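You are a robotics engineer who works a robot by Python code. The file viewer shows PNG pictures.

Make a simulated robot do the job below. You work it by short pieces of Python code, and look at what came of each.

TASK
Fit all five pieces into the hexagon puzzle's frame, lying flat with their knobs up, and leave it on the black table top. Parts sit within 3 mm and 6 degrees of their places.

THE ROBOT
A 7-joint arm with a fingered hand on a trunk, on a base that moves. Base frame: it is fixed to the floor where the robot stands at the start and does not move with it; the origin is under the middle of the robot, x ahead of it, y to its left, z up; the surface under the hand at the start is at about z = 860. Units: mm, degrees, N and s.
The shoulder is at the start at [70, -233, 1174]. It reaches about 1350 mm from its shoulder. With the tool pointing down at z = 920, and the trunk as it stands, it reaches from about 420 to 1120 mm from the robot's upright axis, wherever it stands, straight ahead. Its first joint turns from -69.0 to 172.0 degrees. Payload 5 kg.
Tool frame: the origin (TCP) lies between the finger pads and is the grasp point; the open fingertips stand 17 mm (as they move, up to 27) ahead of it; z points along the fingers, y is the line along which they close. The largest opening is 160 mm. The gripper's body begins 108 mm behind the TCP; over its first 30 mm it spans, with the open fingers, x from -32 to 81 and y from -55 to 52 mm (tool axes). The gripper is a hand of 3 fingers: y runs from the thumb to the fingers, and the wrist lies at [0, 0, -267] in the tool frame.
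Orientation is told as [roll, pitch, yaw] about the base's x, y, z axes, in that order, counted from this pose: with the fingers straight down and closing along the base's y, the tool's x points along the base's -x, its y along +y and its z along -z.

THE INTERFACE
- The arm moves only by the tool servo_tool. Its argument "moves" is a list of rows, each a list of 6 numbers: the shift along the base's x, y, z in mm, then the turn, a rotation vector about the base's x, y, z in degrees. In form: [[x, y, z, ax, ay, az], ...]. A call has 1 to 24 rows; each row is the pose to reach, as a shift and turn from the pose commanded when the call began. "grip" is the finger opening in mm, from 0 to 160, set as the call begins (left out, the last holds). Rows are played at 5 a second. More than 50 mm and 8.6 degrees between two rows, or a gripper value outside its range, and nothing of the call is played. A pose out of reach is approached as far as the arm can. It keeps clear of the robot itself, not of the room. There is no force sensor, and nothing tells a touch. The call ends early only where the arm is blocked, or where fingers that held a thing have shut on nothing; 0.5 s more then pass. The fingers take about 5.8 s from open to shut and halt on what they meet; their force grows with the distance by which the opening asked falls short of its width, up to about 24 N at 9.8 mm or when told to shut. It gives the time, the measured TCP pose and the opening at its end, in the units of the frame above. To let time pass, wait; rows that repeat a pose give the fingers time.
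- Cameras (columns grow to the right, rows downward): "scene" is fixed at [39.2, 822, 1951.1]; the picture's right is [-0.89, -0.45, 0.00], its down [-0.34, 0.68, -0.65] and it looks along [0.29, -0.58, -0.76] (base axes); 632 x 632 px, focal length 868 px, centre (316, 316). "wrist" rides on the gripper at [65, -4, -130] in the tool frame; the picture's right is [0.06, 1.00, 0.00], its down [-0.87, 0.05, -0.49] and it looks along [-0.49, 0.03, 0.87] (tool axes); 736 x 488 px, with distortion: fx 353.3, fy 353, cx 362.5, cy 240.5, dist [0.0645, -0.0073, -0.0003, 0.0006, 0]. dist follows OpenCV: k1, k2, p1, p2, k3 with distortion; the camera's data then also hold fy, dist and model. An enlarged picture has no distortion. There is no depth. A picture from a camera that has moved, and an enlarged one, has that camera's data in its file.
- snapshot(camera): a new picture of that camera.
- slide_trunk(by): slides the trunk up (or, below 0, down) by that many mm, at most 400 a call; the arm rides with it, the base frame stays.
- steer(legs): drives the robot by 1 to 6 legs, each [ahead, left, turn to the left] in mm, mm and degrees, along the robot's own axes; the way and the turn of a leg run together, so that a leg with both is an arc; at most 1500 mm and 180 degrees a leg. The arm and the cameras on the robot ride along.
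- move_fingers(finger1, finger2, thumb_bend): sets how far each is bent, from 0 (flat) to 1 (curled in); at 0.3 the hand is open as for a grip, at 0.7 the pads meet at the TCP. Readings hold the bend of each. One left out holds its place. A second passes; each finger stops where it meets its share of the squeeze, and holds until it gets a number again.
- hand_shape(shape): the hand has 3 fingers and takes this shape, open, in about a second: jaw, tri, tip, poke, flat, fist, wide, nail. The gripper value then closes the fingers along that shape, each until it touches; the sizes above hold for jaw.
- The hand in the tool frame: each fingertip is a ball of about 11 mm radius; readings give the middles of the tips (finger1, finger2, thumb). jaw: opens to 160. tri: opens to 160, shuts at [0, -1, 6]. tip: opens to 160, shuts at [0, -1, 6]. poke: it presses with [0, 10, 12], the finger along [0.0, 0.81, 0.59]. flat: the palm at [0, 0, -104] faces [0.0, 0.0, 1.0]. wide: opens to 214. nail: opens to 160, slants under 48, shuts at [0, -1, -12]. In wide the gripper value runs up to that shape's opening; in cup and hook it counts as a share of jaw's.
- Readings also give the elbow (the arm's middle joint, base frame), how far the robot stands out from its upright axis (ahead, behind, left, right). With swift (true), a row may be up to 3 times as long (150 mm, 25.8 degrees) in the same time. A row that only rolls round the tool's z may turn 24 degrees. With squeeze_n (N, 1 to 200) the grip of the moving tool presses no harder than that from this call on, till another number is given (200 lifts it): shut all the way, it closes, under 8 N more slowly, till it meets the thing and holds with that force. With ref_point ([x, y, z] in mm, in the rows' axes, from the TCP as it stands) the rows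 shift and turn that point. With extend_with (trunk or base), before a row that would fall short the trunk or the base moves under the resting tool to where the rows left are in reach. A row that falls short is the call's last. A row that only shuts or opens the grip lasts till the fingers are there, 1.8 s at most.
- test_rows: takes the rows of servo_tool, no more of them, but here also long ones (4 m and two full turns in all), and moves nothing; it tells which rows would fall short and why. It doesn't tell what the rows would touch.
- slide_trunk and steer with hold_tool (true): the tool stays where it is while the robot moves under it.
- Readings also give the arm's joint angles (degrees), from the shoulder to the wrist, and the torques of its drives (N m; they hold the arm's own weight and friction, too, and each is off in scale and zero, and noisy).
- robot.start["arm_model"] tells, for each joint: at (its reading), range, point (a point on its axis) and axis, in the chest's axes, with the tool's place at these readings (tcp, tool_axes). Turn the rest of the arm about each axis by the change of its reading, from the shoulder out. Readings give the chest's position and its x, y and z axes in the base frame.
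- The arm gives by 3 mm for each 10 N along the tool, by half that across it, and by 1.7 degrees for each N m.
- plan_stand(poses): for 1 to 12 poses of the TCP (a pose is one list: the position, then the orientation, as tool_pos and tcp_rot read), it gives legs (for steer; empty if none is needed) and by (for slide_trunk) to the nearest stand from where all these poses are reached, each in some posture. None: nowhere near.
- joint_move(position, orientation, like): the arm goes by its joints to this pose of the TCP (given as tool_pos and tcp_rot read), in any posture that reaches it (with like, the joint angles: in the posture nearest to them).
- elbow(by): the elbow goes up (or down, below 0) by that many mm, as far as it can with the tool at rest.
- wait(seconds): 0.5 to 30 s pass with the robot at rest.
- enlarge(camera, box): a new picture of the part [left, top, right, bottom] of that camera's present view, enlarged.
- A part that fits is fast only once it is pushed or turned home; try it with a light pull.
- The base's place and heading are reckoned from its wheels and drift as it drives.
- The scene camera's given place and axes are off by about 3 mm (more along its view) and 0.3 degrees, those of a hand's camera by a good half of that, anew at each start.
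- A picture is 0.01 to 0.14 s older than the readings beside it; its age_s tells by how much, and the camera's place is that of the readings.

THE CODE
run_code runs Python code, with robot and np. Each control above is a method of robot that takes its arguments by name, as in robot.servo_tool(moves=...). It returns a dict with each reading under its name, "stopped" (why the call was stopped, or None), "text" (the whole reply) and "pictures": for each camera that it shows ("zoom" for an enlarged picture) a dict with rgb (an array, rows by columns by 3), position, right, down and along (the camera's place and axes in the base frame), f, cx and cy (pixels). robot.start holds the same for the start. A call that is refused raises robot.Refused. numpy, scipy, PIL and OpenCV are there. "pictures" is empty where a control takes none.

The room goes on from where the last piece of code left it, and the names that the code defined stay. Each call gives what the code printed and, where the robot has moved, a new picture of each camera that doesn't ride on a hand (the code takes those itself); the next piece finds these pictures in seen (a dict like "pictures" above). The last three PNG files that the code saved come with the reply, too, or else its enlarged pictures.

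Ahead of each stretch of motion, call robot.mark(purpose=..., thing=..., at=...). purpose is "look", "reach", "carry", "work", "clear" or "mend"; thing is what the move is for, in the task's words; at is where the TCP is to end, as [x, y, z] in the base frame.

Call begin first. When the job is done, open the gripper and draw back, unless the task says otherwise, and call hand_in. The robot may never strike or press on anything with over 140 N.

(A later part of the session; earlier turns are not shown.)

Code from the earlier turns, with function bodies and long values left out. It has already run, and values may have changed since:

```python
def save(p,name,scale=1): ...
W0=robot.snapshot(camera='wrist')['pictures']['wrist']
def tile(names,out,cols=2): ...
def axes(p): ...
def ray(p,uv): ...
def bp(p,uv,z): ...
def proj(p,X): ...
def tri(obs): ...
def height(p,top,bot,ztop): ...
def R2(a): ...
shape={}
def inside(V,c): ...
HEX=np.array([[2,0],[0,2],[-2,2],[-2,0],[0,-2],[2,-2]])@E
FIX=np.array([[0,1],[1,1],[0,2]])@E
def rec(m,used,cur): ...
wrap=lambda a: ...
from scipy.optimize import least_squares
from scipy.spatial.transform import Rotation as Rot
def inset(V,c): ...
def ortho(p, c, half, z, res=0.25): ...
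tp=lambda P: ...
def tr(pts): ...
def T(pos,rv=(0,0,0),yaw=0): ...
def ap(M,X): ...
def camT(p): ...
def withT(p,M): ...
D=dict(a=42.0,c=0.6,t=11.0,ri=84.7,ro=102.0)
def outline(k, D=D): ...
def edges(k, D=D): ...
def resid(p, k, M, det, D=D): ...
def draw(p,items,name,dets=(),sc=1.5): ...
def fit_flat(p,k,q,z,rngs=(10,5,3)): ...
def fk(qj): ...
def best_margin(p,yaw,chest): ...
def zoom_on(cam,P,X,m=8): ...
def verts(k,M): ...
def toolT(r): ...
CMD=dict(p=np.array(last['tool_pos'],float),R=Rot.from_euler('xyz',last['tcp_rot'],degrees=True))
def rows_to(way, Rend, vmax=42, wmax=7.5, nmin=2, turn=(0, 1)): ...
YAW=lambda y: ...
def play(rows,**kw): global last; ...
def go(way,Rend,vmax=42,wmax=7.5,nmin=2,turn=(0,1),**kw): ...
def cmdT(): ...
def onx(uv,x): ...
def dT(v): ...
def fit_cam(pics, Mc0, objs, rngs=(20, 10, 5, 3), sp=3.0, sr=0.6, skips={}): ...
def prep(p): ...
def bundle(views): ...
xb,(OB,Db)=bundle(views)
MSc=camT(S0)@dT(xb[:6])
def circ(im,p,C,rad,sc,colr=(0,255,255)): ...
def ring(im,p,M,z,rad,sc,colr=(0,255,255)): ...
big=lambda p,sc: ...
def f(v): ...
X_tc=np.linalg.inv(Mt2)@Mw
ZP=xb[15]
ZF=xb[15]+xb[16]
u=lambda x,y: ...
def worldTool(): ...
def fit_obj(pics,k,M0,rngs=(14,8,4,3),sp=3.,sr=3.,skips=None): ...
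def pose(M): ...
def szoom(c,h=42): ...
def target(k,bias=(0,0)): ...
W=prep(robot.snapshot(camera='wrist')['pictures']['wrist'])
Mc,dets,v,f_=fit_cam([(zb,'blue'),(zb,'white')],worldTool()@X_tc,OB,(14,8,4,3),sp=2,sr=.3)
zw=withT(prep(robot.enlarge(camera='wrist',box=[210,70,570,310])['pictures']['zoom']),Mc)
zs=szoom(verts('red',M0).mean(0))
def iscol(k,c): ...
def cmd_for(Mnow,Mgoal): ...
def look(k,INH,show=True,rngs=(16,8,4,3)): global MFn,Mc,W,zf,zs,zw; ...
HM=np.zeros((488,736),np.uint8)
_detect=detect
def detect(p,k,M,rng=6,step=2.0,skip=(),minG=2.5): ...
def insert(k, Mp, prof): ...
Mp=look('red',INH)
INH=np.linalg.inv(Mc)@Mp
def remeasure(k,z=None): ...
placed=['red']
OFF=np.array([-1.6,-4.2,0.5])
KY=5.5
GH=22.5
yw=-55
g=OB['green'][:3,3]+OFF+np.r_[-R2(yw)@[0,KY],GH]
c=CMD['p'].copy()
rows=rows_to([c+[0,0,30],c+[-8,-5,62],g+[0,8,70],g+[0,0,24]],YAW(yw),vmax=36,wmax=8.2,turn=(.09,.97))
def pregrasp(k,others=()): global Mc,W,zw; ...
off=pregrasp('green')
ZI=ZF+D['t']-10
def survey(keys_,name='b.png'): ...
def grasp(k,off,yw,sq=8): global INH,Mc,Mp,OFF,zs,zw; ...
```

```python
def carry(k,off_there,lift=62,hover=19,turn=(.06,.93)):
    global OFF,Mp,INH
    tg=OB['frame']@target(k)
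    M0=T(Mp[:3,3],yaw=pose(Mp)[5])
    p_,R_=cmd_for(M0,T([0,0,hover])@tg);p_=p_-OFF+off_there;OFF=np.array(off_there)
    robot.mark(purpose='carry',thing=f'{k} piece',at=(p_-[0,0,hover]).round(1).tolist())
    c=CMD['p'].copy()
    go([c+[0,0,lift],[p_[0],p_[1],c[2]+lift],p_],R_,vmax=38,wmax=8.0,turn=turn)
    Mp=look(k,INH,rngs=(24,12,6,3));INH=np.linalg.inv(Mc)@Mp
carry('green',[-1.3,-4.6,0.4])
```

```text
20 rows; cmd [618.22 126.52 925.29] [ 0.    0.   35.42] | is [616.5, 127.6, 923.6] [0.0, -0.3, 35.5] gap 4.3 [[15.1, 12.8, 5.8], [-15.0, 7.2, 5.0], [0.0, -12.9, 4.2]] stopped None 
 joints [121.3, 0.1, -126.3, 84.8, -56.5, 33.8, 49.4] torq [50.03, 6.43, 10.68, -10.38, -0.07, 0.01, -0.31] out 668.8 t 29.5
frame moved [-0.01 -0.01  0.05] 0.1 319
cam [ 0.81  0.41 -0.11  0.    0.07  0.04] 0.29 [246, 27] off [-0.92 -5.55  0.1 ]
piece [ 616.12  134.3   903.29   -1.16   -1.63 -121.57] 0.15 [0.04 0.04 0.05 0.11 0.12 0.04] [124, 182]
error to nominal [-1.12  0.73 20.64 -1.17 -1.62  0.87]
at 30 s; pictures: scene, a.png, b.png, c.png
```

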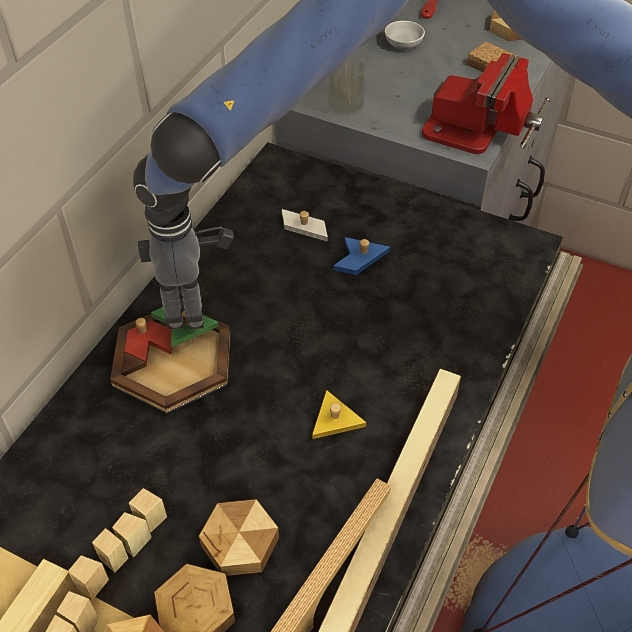

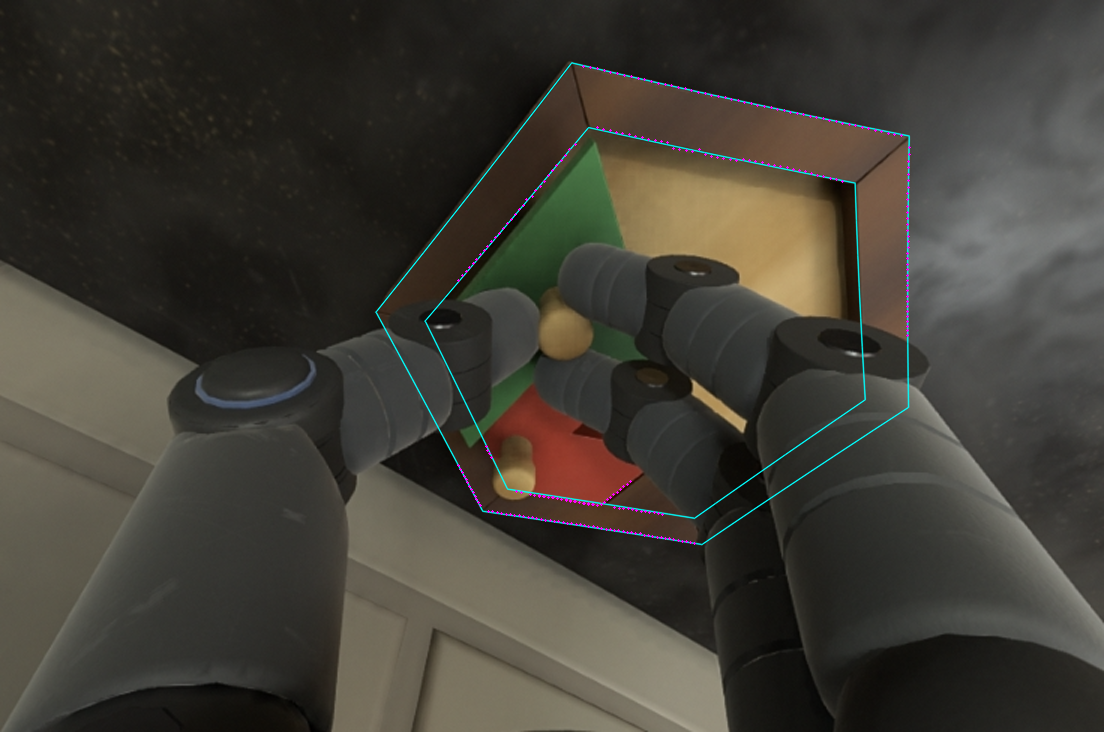

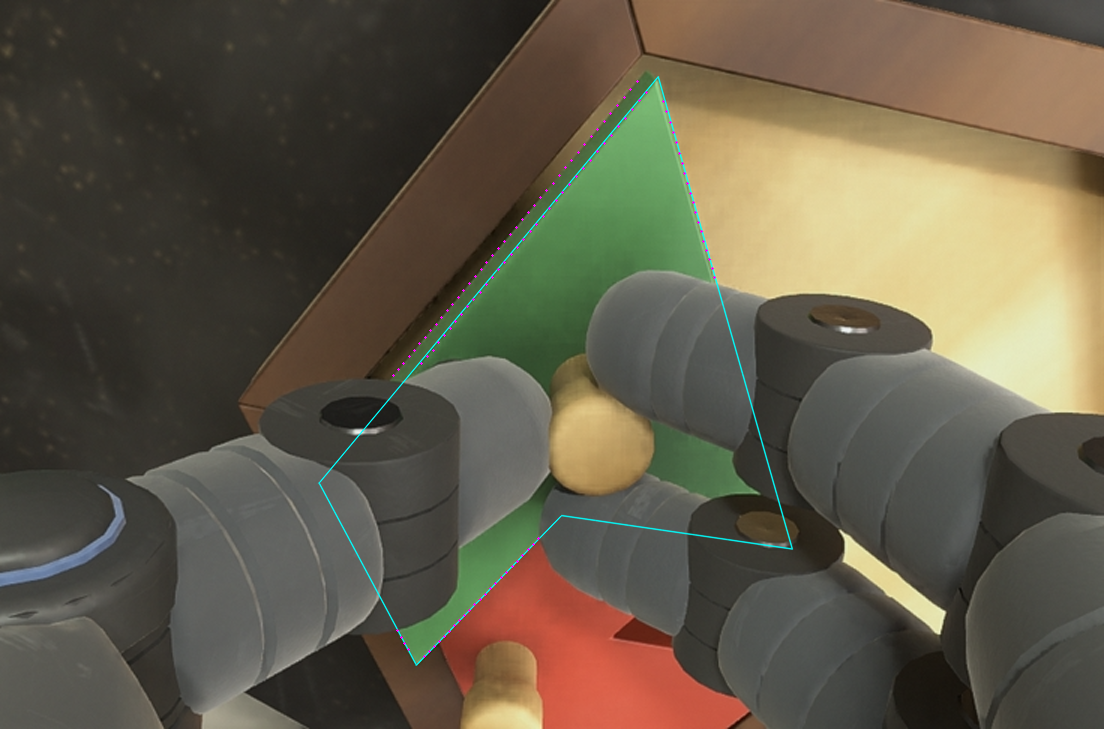

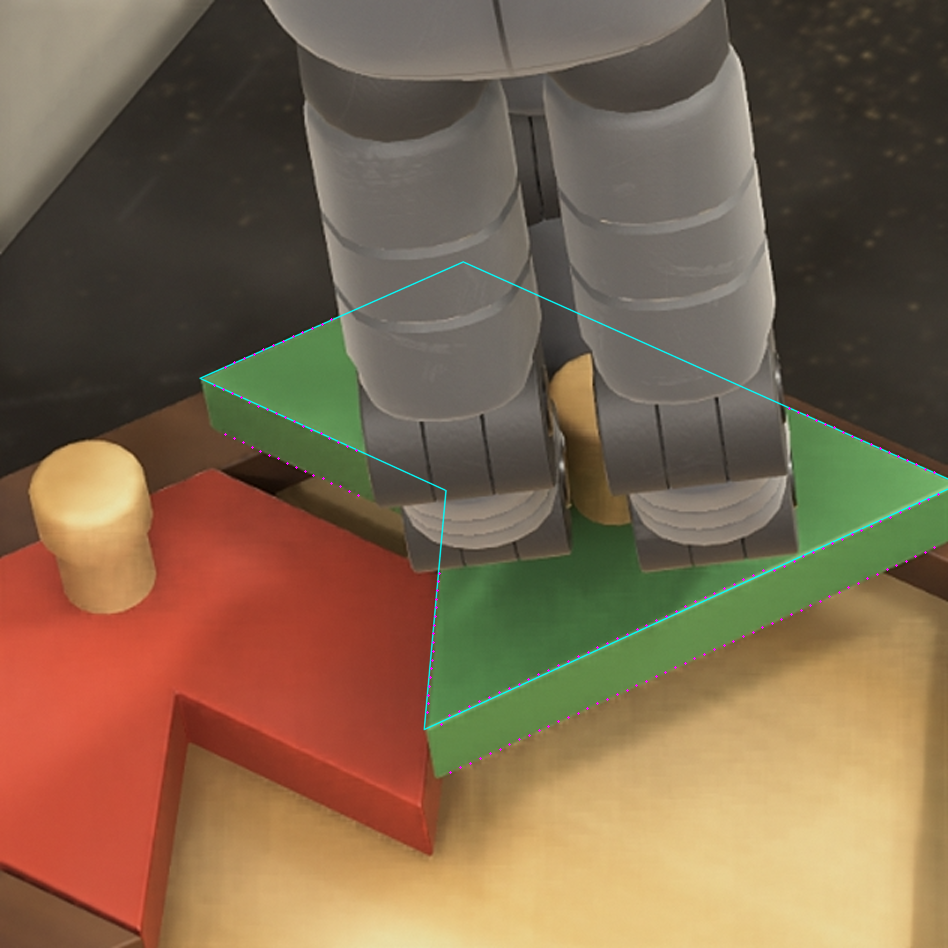

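```python
def detect(p,k,M,rng=6,step=2.0,skip=(),minG=2.5):
    d=_detect(p,k,M,rng,step,skip,minG)
    if len(d) and ('dist' in p or p.get('mask')):
        uv=proj(withT(W0,camT(p)),np.array(p['position'])+100*ray(p,d[:,1:])).round().astype(int)
        d=d[HM[uv[:,1].clip(0,487),uv[:,0].clip(0,735)]==0]
    return d
railof={'red':(6,11),'green':(10,11),'blue':(7,),'white':(7,8),'yellow':(9,)}
def look(k,INH,show=True,rngs=(16,8,4,3),low=False):
    global W,zw,zs,Mc,zf
    W=prep(robot.snapshot(camera='wrist')['pictures']['wrist'])
    zf=withT(prep(robot.enlarge(camera='scene',box=[106,292,236,422])['pictures']['zoom']),MSc)
    sk=tuple({6}|{e for j in placed+([k] if low else []) for e in railof[j]})
    q0=pose(OB['frame'])[[0,1,5]];q,d,f_=fit_flat(zf,'frame',q0,ZF,(8,4,2))
    print('frame moved',q-q0,round(f_.std(),2),len(f_))
    uv=proj(withT(W,worldTool()@X_tc),verts('frame',OB['frame']));l,t=np.maximum(uv.min(0)-15,0);r_,b=np.minimum(uv.max(0)+15,[736,488]);mx,my=(l+r_)/2,(t+b)/2
    zz=[]
    for box in([l,t,mx+5,my+5],[mx-5,t,r_,my+5],[l,my-5,mx+5,b],[mx-5,my-5,r_,b]):
        z=prep(robot.enlarge(camera='wrist',box=[int(v) for v in box])['pictures']['zoom']);z['mask']=True;zz.append(z)
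    Mc,dw,v,f_=fit_cam([(z,'frame') for z in zz],worldTool()@X_tc,OB,(20,10,5,3),sp=2,sr=.3,skips={'frame':sk})
    print('cam',v,round(f_.std(),2),[len(d) for d in dw],'off',CMD['p']-(Mc@np.linalg.inv(X_tc))[:3,3])
    M0=Mc@INH
    zw=withT(prep(zoom_on('wrist',withT(W,Mc),verts(k,M0),25)),Mc)
    zs=szoom(verts(k,M0).mean(0),46)
    Mp,dets,e,sd=fit_obj([zw,zs],k,M0,rngs,skips=([tuple(range(len(shape[k]),20))]*2 if low else None))
    print('piece',pose(Mp),round(e,2),sd,[len(d) for d in dets],'\n slip in hand',pose(np.linalg.inv(M0)@Mp))
    tgt=OB['frame']@target(k);print('error to nominal',np.r_[Mp[:3,3]-tgt[:3,3],np.degrees(Rot.from_matrix(Mp[:3,:3]@tgt[:3,:3].T).as_rotvec())])
    for i,z in enumerate(zz): draw(withT(z,Mc),[('frame',OB['frame'])],f'q{i}.png',[dw[i]],1)
    tile([f'q{i}.png' for i in range(4)],'a.png');draw(zw,[(k,Mp)],'b.png',dets[:1]);draw(zs,[(k,Mp)],'c.png',dets[1:])
    return Mp
def sdist(P,V):  # signed distance of points to polygon, + outside
    a=V;b=np.roll(V,-1,0);ab=b-a
    t=np.clip(((P[:,None]-a)*ab).sum(-1)/(ab*ab).sum(-1),0,1);d=np.linalg.norm(P[:,None]-a-t[...,None]*ab,axis=-1).min(1)
    return d*np.array([-1 if inside(V,p) else 1 for p in P])
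def poly(M,V): return ap(M,np.c_[V,np.zeros(len(V))])[:,:2]
def gaps(k,d):
    tgt=OB['frame']@target(k);M=T([d[0],d[1],0])@tgt@T([0,0,0],yaw=d[2]);V=poly(M,outline(k))
    out={'rail':(-sdist(V,poly(OB['frame'],HEX/2*D['ri']))).min()}
    obs={'fix':poly(OB['frame'],inset(FIX*D['a'],D['c']))};obs.update({j:poly(OB[j],outline(j)) for j in placed if j!=k})
    for j,U in obs.items(): out[j]=min(sdist(V,U).min(),sdist(U,V).min())
    return {j:round(float(v),3) for j,v in out.items()}
from scipy.optimize import minimize
def best(k,w=.15):
    s=minimize(lambda d:-min(gaps(k,d).values())+w*(d@d),np.zeros(3),method='Nelder-Mead',options=dict(initial_simplex=np.vstack([np.zeros(3),np.eye(3)*.4])))
    print('nominal',gaps(k,np.zeros(3)),'\nbest',s.x,gaps(k,s.x));return s.x
Mp=look('green',INH);INH=np.linalg.inv(Mc)@Mp
db=best('green')
```

```text
frame moved [-0.01 -0.    0.06] 0.1 319
cam [ 1.47 -0.93 -0.07 -0.35 -0.12 -0.06] 0.16 [48, 71, 62, 32] off [-0.53 -5.46  0.4 ]
piece [ 616.06  134.22  903.29   -1.04   -1.57 -121.55] 0.15 [0.04 0.04 0.05 0.11 0.12 0.04] [125, 184] 
 slip in hand [-0.08  0.16  0.31 -0.43 -0.18  0.02]
error to nominal [-1.18  0.65 20.64 -1.05 -1.56  0.88]
nominal {'rail': 0.978, 'fix': 43.755, 'red': 0.564} 
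best [-0.11  0.19 -0.43] {'rail': 0.849, 'fix': 43.476, 'red': 0.849}
at 30 s; pictures: a.png, b.png, c.png
```

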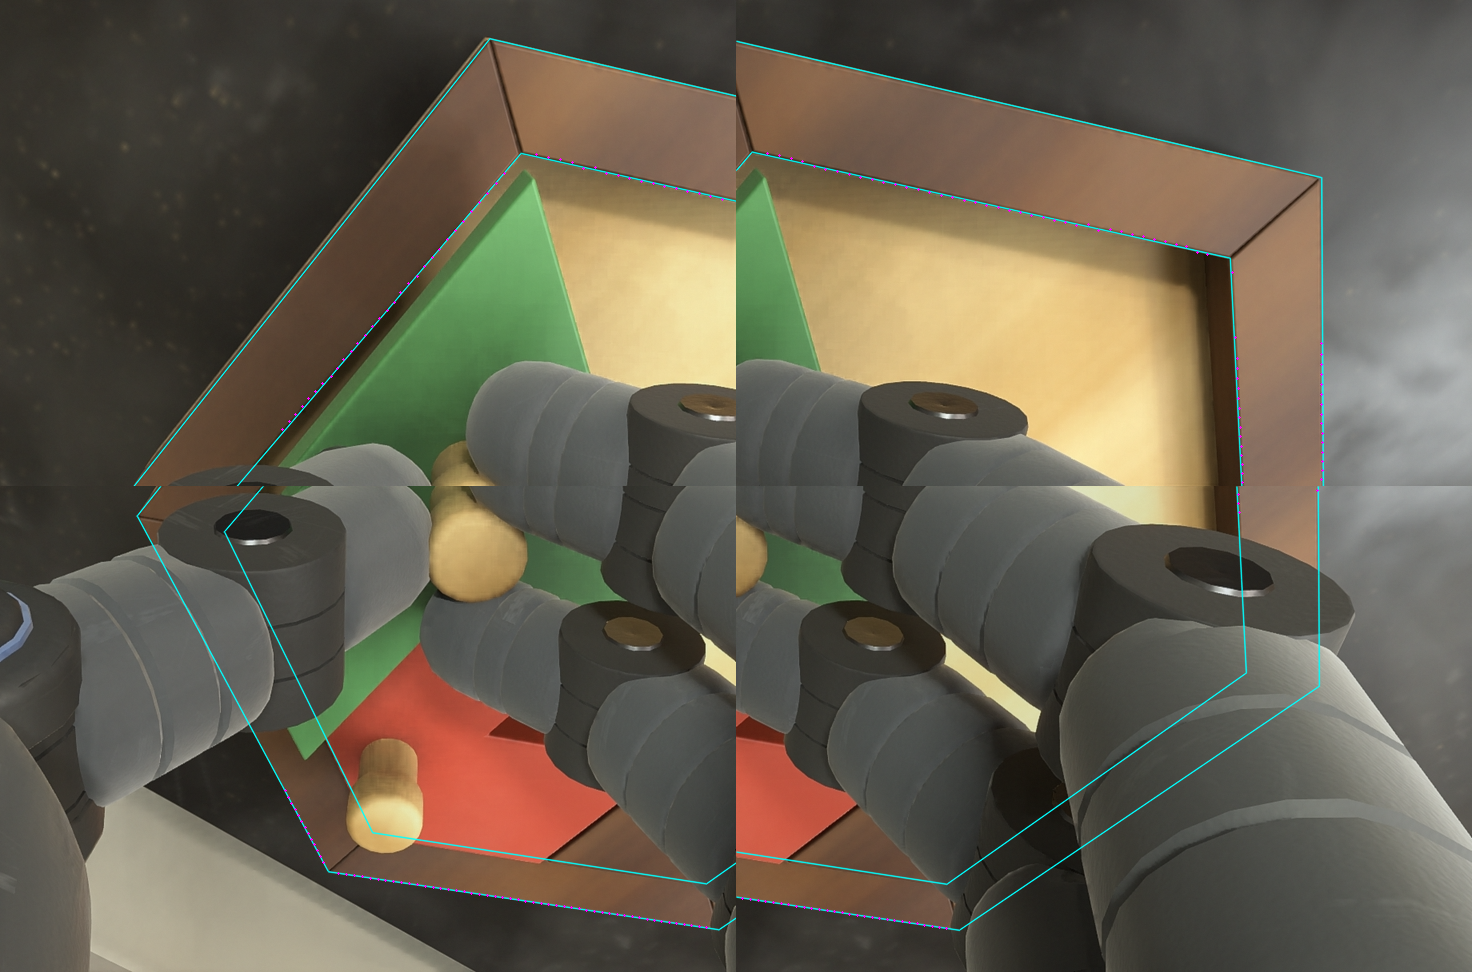

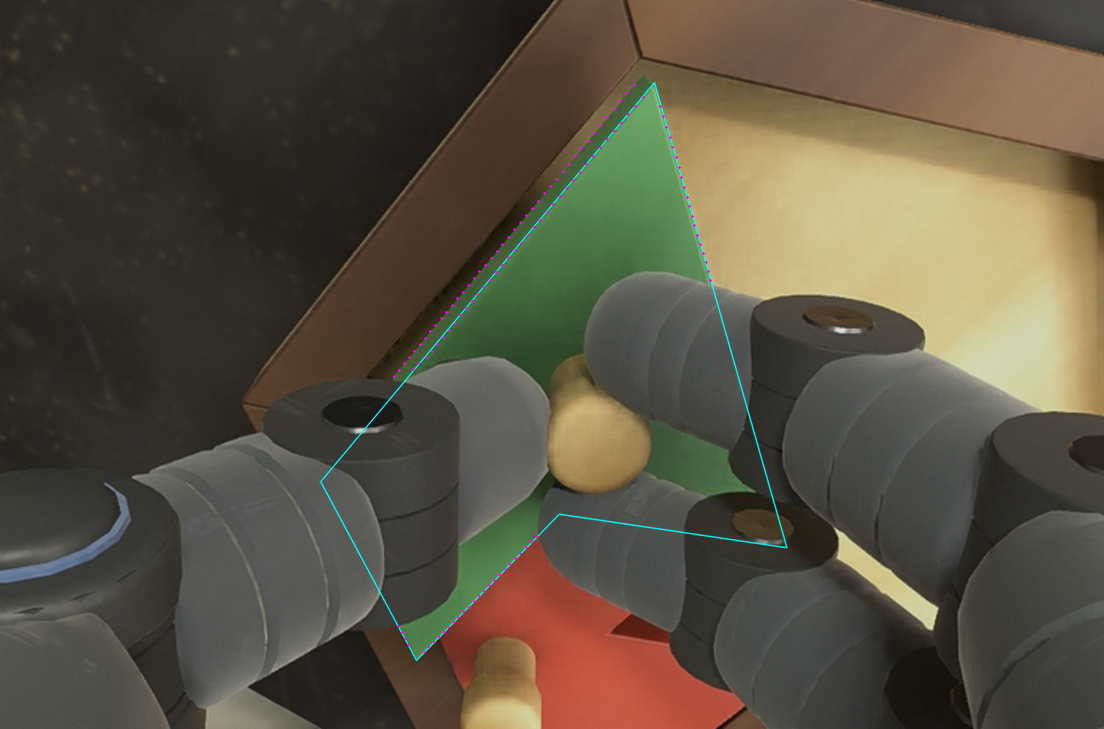

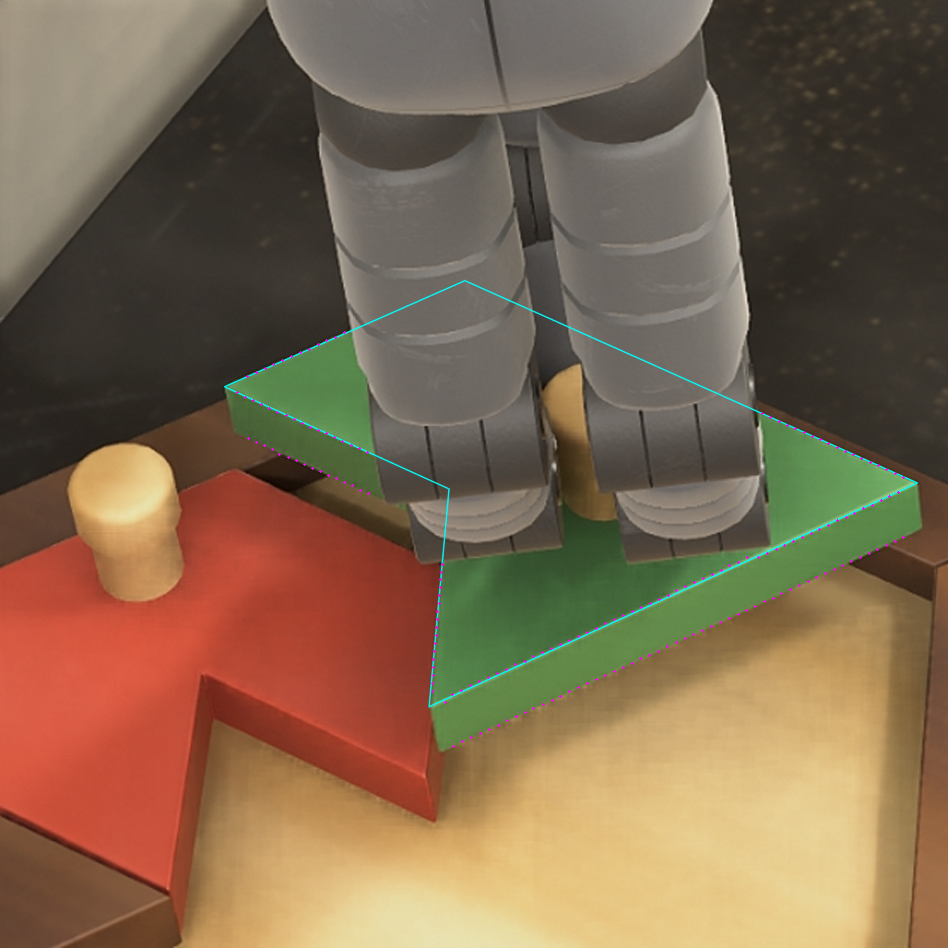

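```python
_iscol2=iscol
def iscol(k,c):
    if k=='frame':
        r,g,b=c[...,0]+1e-3,c[...,1]+1e-3,c[...,2]+1e-3
        return (r>1.2*g)&(r<2.0*g)&(r>1.25*b)&(g<150)
    return _iscol2(k,c)
def insert(k,Mp,d_in,d_end,zs_=(18,15,12.5,10,7,4,1.5,-0.2)):
    tgt=OB['frame']@target(k);rows=[]
    for z in zs_:
        w=np.clip((8-z)/7,0,1);d=(1-w)*np.array(d_in)+w*np.array(d_end)
        p_,R_=cmd_for(Mp,T([d[0],d[1],z])@tgt@T([0,0,0],yaw=d[2]))
        rows.append(np.r_[p_-CMD['p'],np.degrees((R_*CMD['R'].inv()).as_rotvec())].round(3).tolist())
    return rows
play(insert('green',Mp,[-.4,.15,-.35],[0.1,.1,-.15]))
Mp=look('green',INH,low=True);INH=np.linalg.inv(Mc)@Mp
```

```text
8 rows; cmd [620.03 125.5  904.28] [ 1.75  0.68 34.39] | is [618.3, 127.2, 904.9] [1.6, 0.6, 34.6] gap 4.4 [[15.1, 12.8, 5.8], [-15.0, 7.2, 5.0], [0.0, -12.9, 4.2]] stopped None 
 joints [119.2, 0.5, -126.2, 83.8, -56.2, 33.9, 49.5] torq [50.82, 5.71, 10.13, -9.95, 0.12, -0.02, -0.29] out 678.8 t 31.4
frame moved [-0.01 -0.01  0.06] 0.13 350
cam [ 0.55 -0.01 -0.42 -0.16  0.16 -0.08] 0.14 [35, 139, 65, 42] off [-0.84 -5.43 -0.18]
piece [ 617.1   133.66  883.16    0.74   -0.19 -122.26] 0.21 [0.06 0.05 0.07 0.13 0.17 0.06] [59, 99] 
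 slip in hand [ 0.21 -0.37  0.15  0.05  0.82  0.15]
error to nominal [-0.14  0.09  0.51  0.74 -0.19  0.16]
at 31 s; pictures: scene, a.png, b.png, c.png
```

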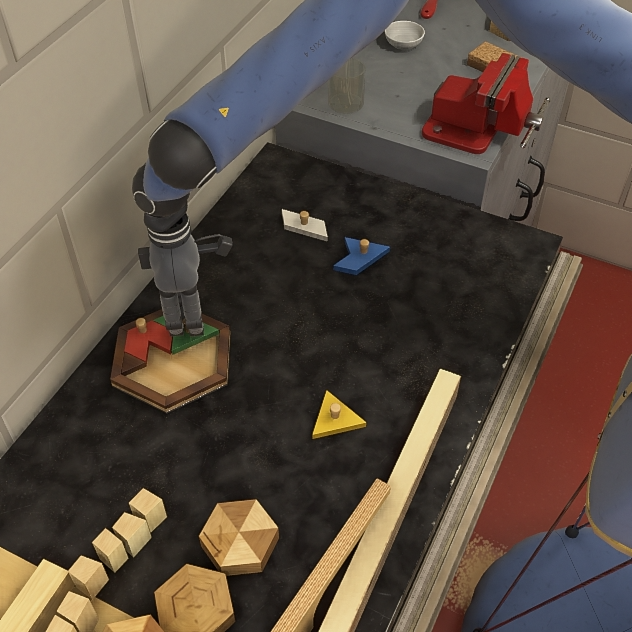

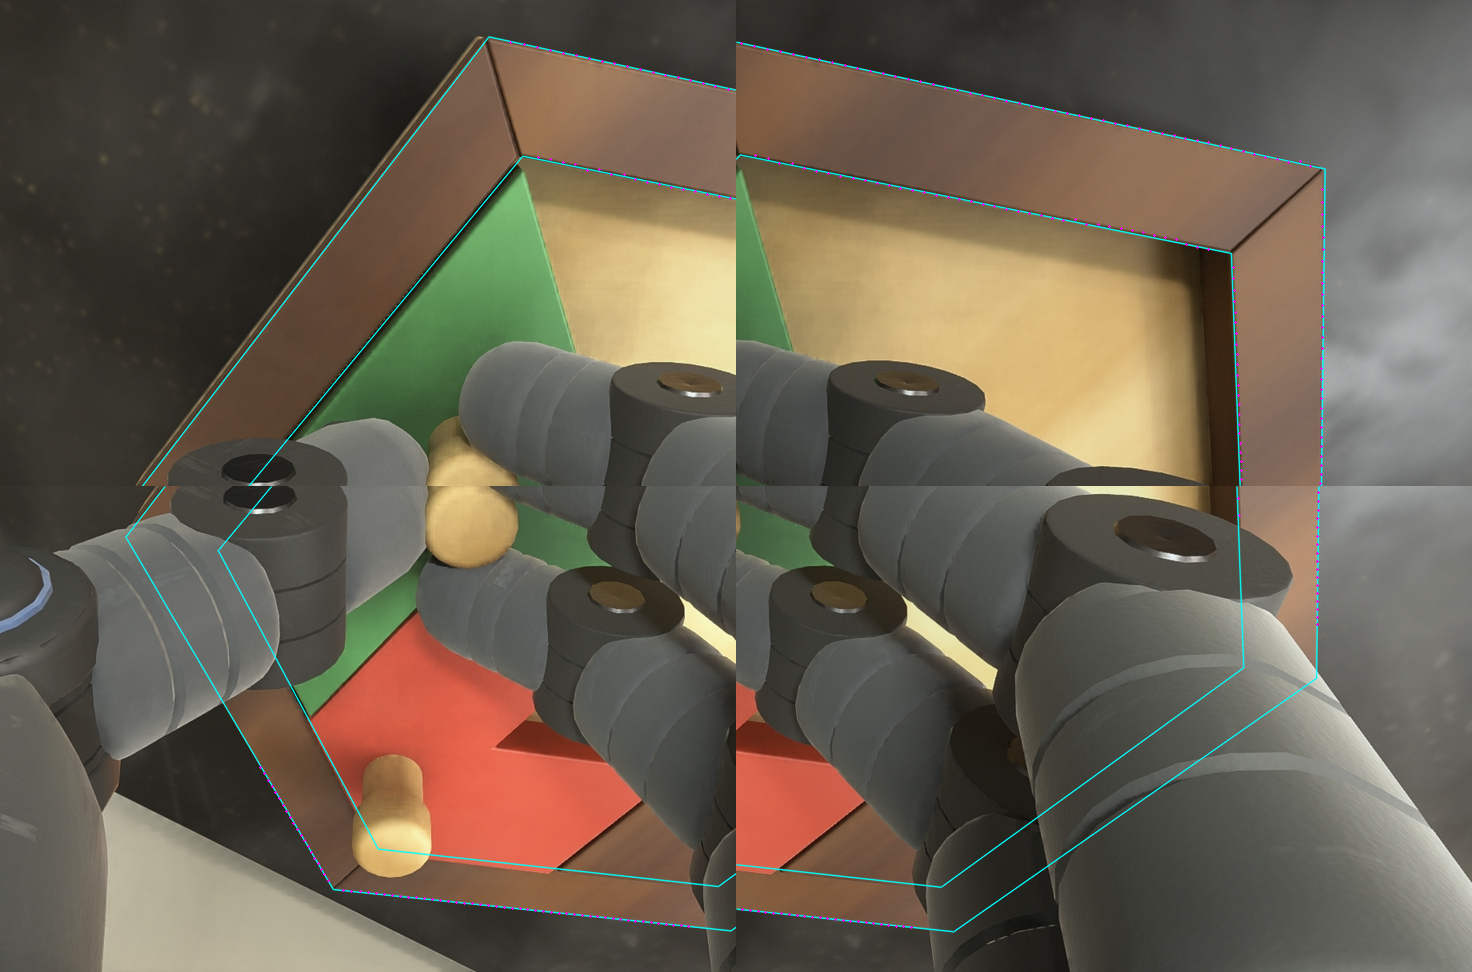

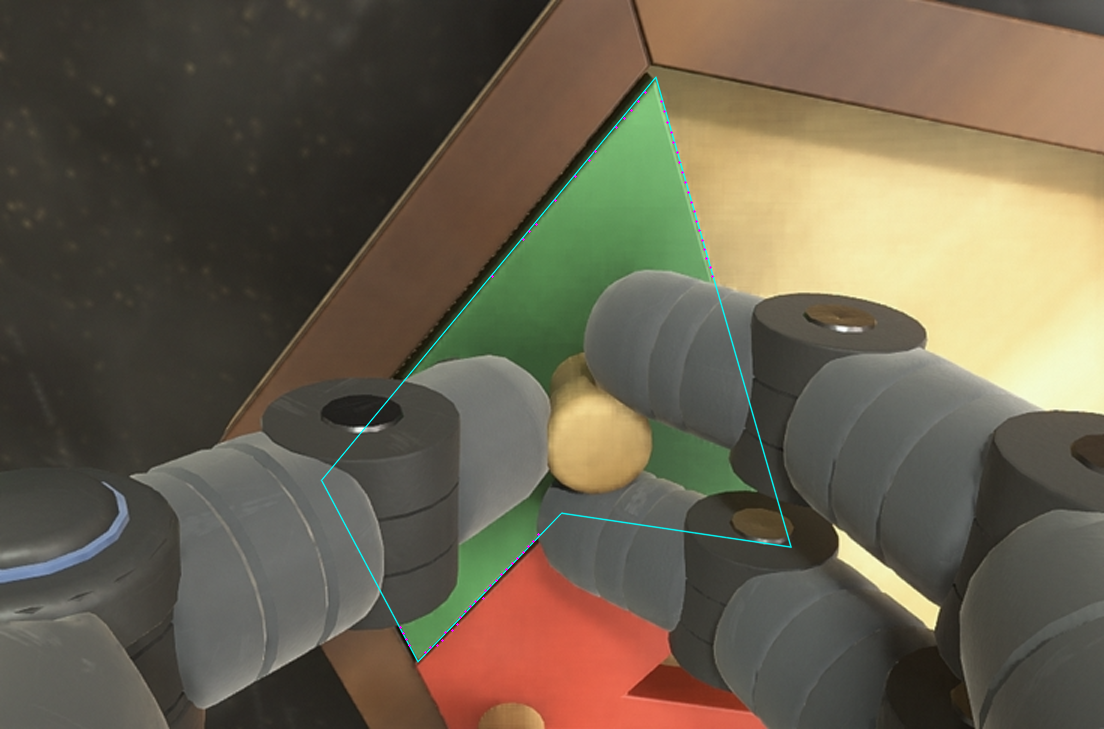

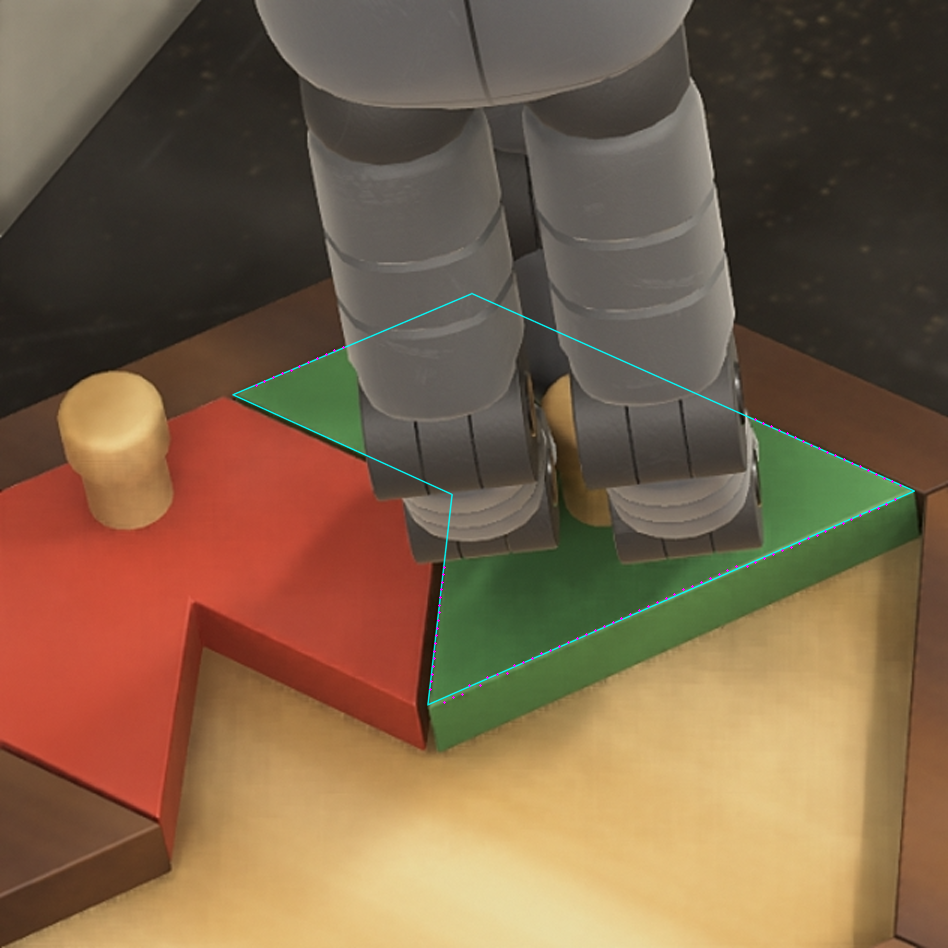

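```python
KY=4.2;KX=-0.5
def gpos(k,yw): return OB[k][:3,3]+OFF+np.r_[-R2(yw)@[-KX,KY],GH]
def release_and_reach(k,nxt,yw,off_there,op=32):
    global OFF
    q,n_=remeasure(nxt)
    assert n_>60 and np.abs(q-pose(OB[nxt])[[0,1,5]]).max()<1.5
    OB[k]=Mp;placed.append(k)
    robot.mark(purpose='clear',thing=f'{k} piece',at=(CMD['p']+[0,0,35]).round(1).tolist())
    play([[0,0,0,0,0,0]],grip=op)
    OFF=np.array(off_there);g=gpos(nxt,yw);c=CMD['p'].copy()
    robot.mark(purpose='reach',thing=f'{nxt} piece',at=g.round(1).tolist())
    kw={} if op==32 else dict(grip=32)
    go([c+[0,0,30],c+[0,0,66],g+[0,0,75],g+[0,0,24]],YAW(yw),vmax=42,wmax=8,turn=(.08,.95),**kw)
release_and_reach('green','blue',22,[-1.5,-4.3,.4]);yw=22
off=pregrasp('blue')
survey(placed)
```

```text
blue scene [ 445.42 -160.94  129.8 ] shift [0.01 0.02 0.01] 0.05 188
1 rows; cmd [620.03 125.5  904.28] [ 1.75  0.68 34.39] | is [617.9, 126.8, 904.7] [1.6, 0.6, 34.6] gap 32.5 [[15.8, 27.2, 6.9], [-15.6, 26.9, 5.2], [0.4, -28.3, 5.4]] stopped None 
 joints [119.2, 0.6, -126.2, 83.9, -56.2, 33.9, 49.6] torq [52.57, 6.49, 9.59, -9.54, 0.0, 0.37, -0.06] out 678.8 t 32.3
15 rows; cmd [ 445.02 -169.34  917.67] [-0. -0. 22.] | is [443.1, -166.8, 918.7] [-0.1, -0.1, 22.1] gap 32.7 [[15.8, 27.2, 6.9], [-15.6, 26.9, 5.2], [0.4, -28.3, 5.4]] stopped None 
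 joints [125.9, 35.0, -123.7, 122.7, -65.3, 17.8, 61.1] torq [40.79, -8.43, 13.01, -6.3, -0.09, 0.26, -0.26] out 491.8 t 35.8
blue scene [ 445.42 -160.92  129.81] shift [0.01 0.04 0.03] 0.05 171
[ 0.55  0.05 -0.25 -0.02 -0.02 -0.02] 0.05 [83] knob in tool [-0.53  3.74 46.77] off [-1.27 -4.73  0.13]
frame moved [-0.06  0.08  0.02] 0.17 421
red off nominal [ 0.79 -0.46 -0.54] 0.08 133
green off nominal [-0.74  0.54 -0.38] 0.03 152
at 36 s; pictures: scene, a.png, b.png
```

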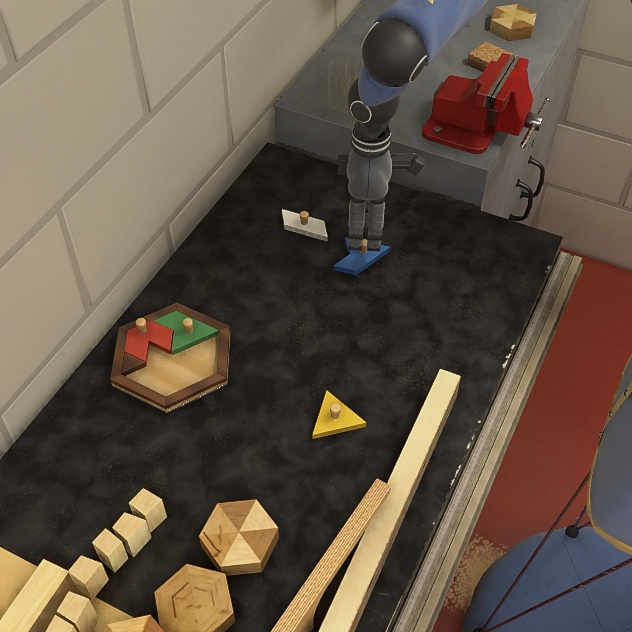

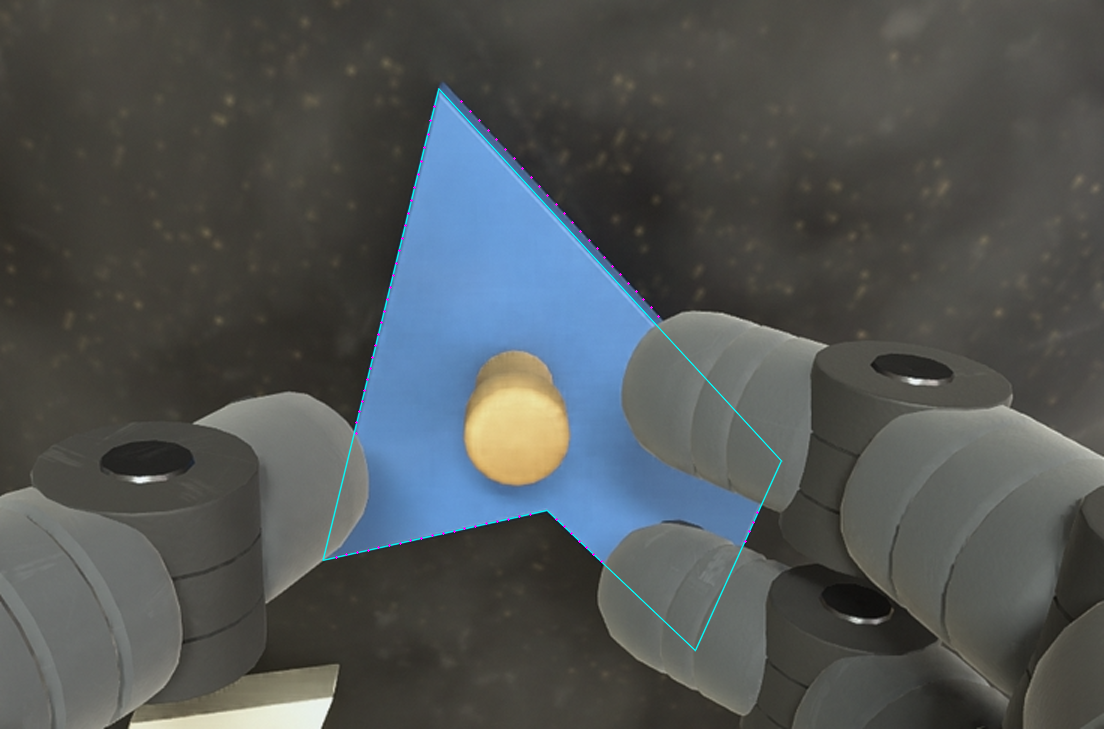

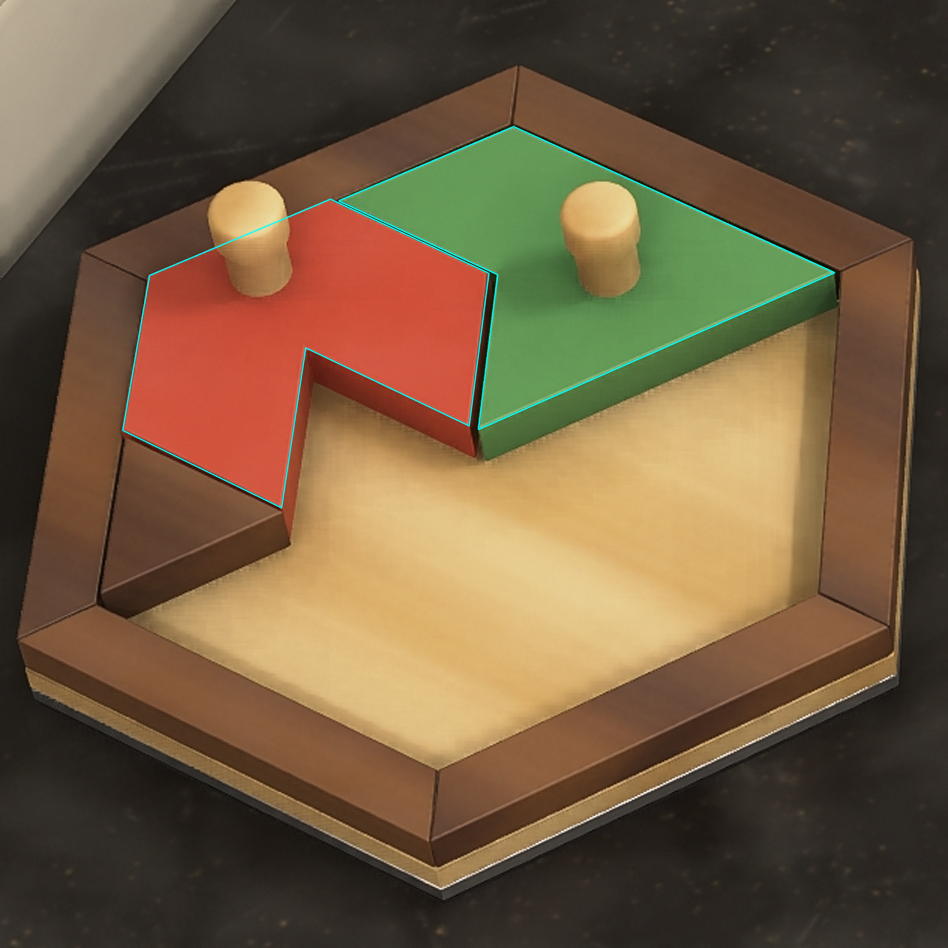

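```python
def grasp(k,off,yw,sq=8):
    global OFF,Mp,INH,zw,zs,Mc
    OFF=off
    go([gpos(k,yw)],YAW(yw),vmax=12)
    play([[0,0,0,0,0,0]],grip=0,squeeze_n=sq)
    W=robot.snapshot(camera='wrist')['pictures']['wrist'];Mc=worldTool()@X_tc
    zw=withT(prep(zoom_on('wrist',withT(W,Mc),verts(k,OB[k]),25)),Mc)
    zs=szoom(verts(k,OB[k]).mean(0))
    Mp,dets,e,sd=fit_obj([zw,zs],k,OB[k],(20,10,5,3))
    print('held',pose(Mp),'moved',pose(Mp)-pose(OB[k]),round(e,2),[len(d) for d in dets],'in tool',(np.linalg.inv(worldTool())@Mp)[:3,3])
    draw(zw,[(k,Mp)],'a.png',dets[:1]);draw(zs,[(k,Mp)],'b.png',dets[1:])
    INH=np.linalg.inv(Mc)@Mp
grasp('blue',off,yw)
```

```text
3 rows; cmd [ 445.25 -169.77  893.4 ] [-0. -0. 22.] | is [442.2, -169.3, 893.8] [-0.1, 0.0, 22.1] gap 32.7 [[15.8, 27.2, 6.9], [-15.6, 26.9, 5.2], [0.4, -28.3, 5.4]] stopped None 
 joints [123.7, 35.0, -124.2, 122.7, -64.6, 15.5, 61.1] torq [41.58, -7.95, 12.99, -4.92, -0.12, 0.1, -0.18] out 490.8 t 36.7
1 rows; cmd [ 445.25 -169.77  893.4 ] [-0. -0. 22.] | is [442.4, -167.9, 893.6] [-0.1, -0.1, 22.1] gap 3.1 [[14.5, 6.6, 4.8], [-14.8, 13.8, 5.9], [0.0, -11.9, 3.7]] stopped None 
 joints [123.7, 35.0, -124.1, 122.8, -64.6, 15.4, 61.1] torq [40.79, -7.29, 13.21, -5.9, 0.03, 0.01, -0.26] out 490.8 t 38.8
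held [ 445.6  -160.57  871.46   -0.88   -0.37  128.65] moved [ 0.19  0.38  0.69 -0.88 -0.37 -1.14] 0.1 [40, 211] in tool [-0.82  4.48 21.81]
at 39 s; pictures: scene, a.png, b.png
```

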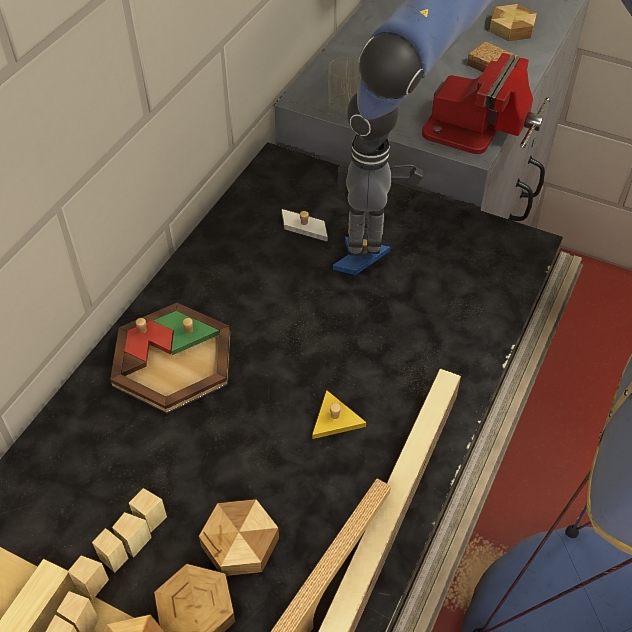

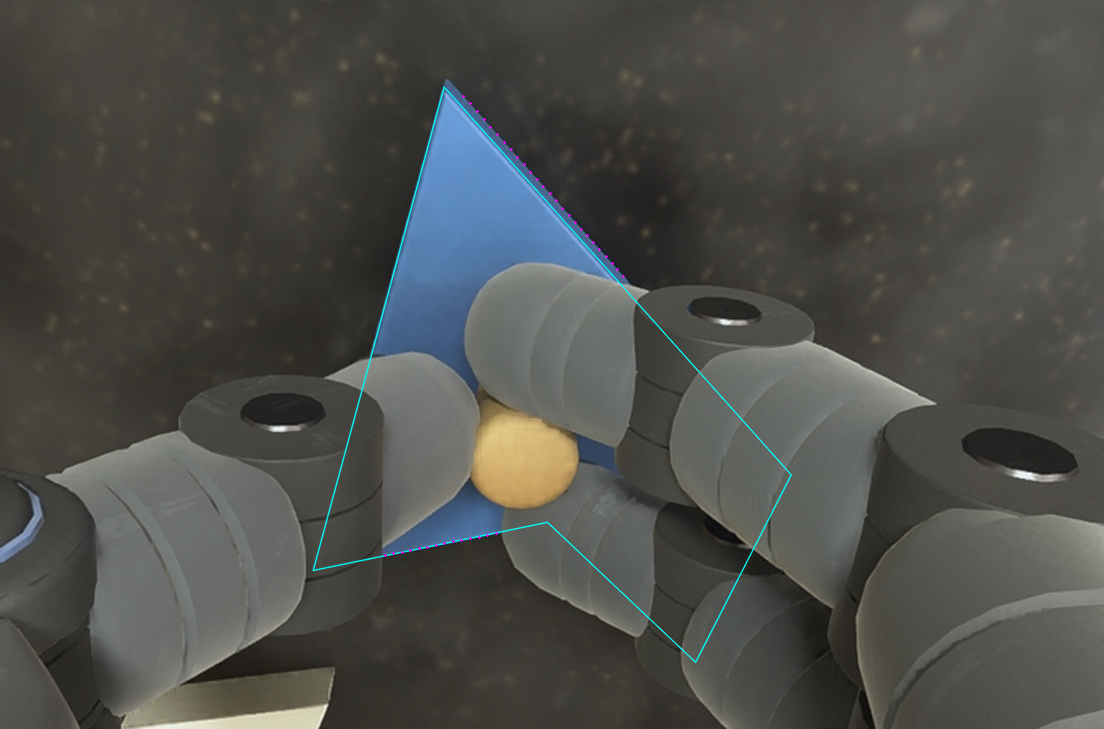

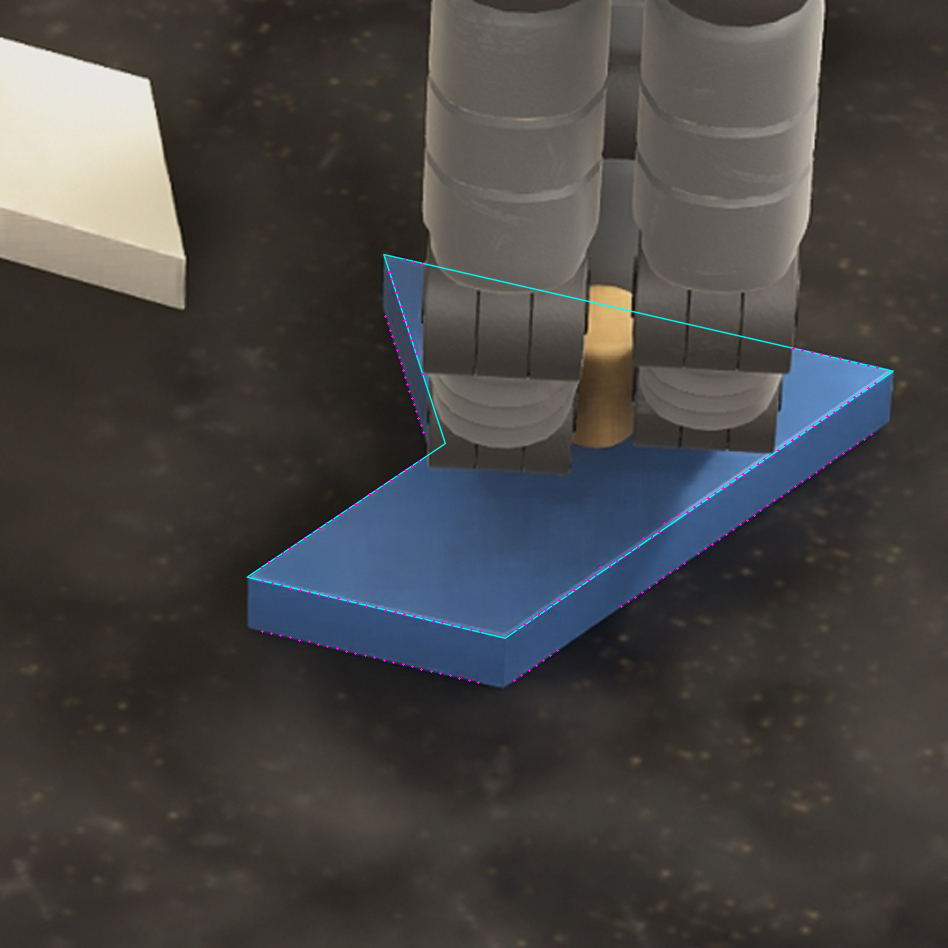

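```python
KX=-0.1
def knob_clear(k,rows):
    rel=np.linalg.inv(worldTool())@Mp;rr=np.vstack([np.zeros(6),rows]);m=1e9
    for a,b in zip(rr[:-1],rr[1:]):
        for t in(.25,.5,.75,1):
            r=a+(b-a)*t;M=worldTool();M[:3,:3]=Rot.from_rotvec(np.radians(r[3:])).as_matrix()@M[:3,:3];M[:3,3]+=r[:3];M=M@rel
            for j in shape:
                if j==k: continue
                h=sdist(OB[j][None,:2,3],poly(M,outline(k)))[0]-8;v=M[2,3]-D['t']-OB[j][2,3]-23
                m=min(m,max(h,v))
    return m
def carry(k,off_there,lift=78,hover=19,turn=(.06,.9)):
    global OFF,Mp,INH
    tg=OB['frame']@target(k)
    p_,R_=cmd_for(Mp,T([0,0,hover])@tg);p_=p_-OFF+off_there
    c=CMD['p'].copy()
    rows=rows_to([c+[0,0,lift],[p_[0],p_[1],c[2]+lift],p_],R_,vmax=40,wmax=8.0,turn=turn)
    m=knob_clear(k,rows);print('clear of knobs by',round(m,1));assert m>8
    OFF=np.array(off_there)
    robot.mark(purpose='carry',thing=f'{k} piece',at=(p_-[0,0,hover]).round(1).tolist())
    play(rows)
    Mp=look(k,INH,rngs=(24,12,6,3));INH=np.linalg.inv(Mc)@Mp
carry('blue',[-0.8,-5.4,0.2])
db=best('blue')
```

```text
clear of knobs by 14.1
18 rows; cmd [619.64 195.98 923.58] [ 0.96  0.02 10.92] | is [618.9, 198.0, 923.7] [0.8, 0.2, 11.1] gap 2.4 [[14.8, 7.0, 5.6], [-15.4, 14.2, 6.4], [0.0, -11.9, 3.7]] stopped None 
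 joints [115.6, -3.8, -118.2, 76.5, -65.8, 31.8, 69.9] torq [53.1, 6.94, 11.64, -9.84, 0.25, 0.01, -0.25] out 675.8 t 42.8
frame moved [-0.03  0.08  0.08] 0.17 357
cam [-0.1   1.89 -0.15  0.24  0.05 -0.2 ] 0.09 [56, 84, 41, 37] off [-1.8  -5.64 -0.58]
piece [621.38 206.13 901.53  -3.01   0.41 117.93] 0.17 [0.05 0.05 0.09 0.14 0.2  0.12] [61, 193] 
 slip in hand [-0.39  0.02 -0.89  1.53  2.47  0.11]
error to nominal [ 1.06 -0.16 18.88 -3.01  0.42  0.34]
nominal {'rail': 0.978, 'fix': 1.0, 'red': 0.84, 'green': 0.993} 
best [0.   0.07 0.  ] {'rail': 0.909, 'fix': 1.035, 'red': 0.909, 'green': 1.062}
at 43 s; pictures: scene, a.png, b.png, c.png
```

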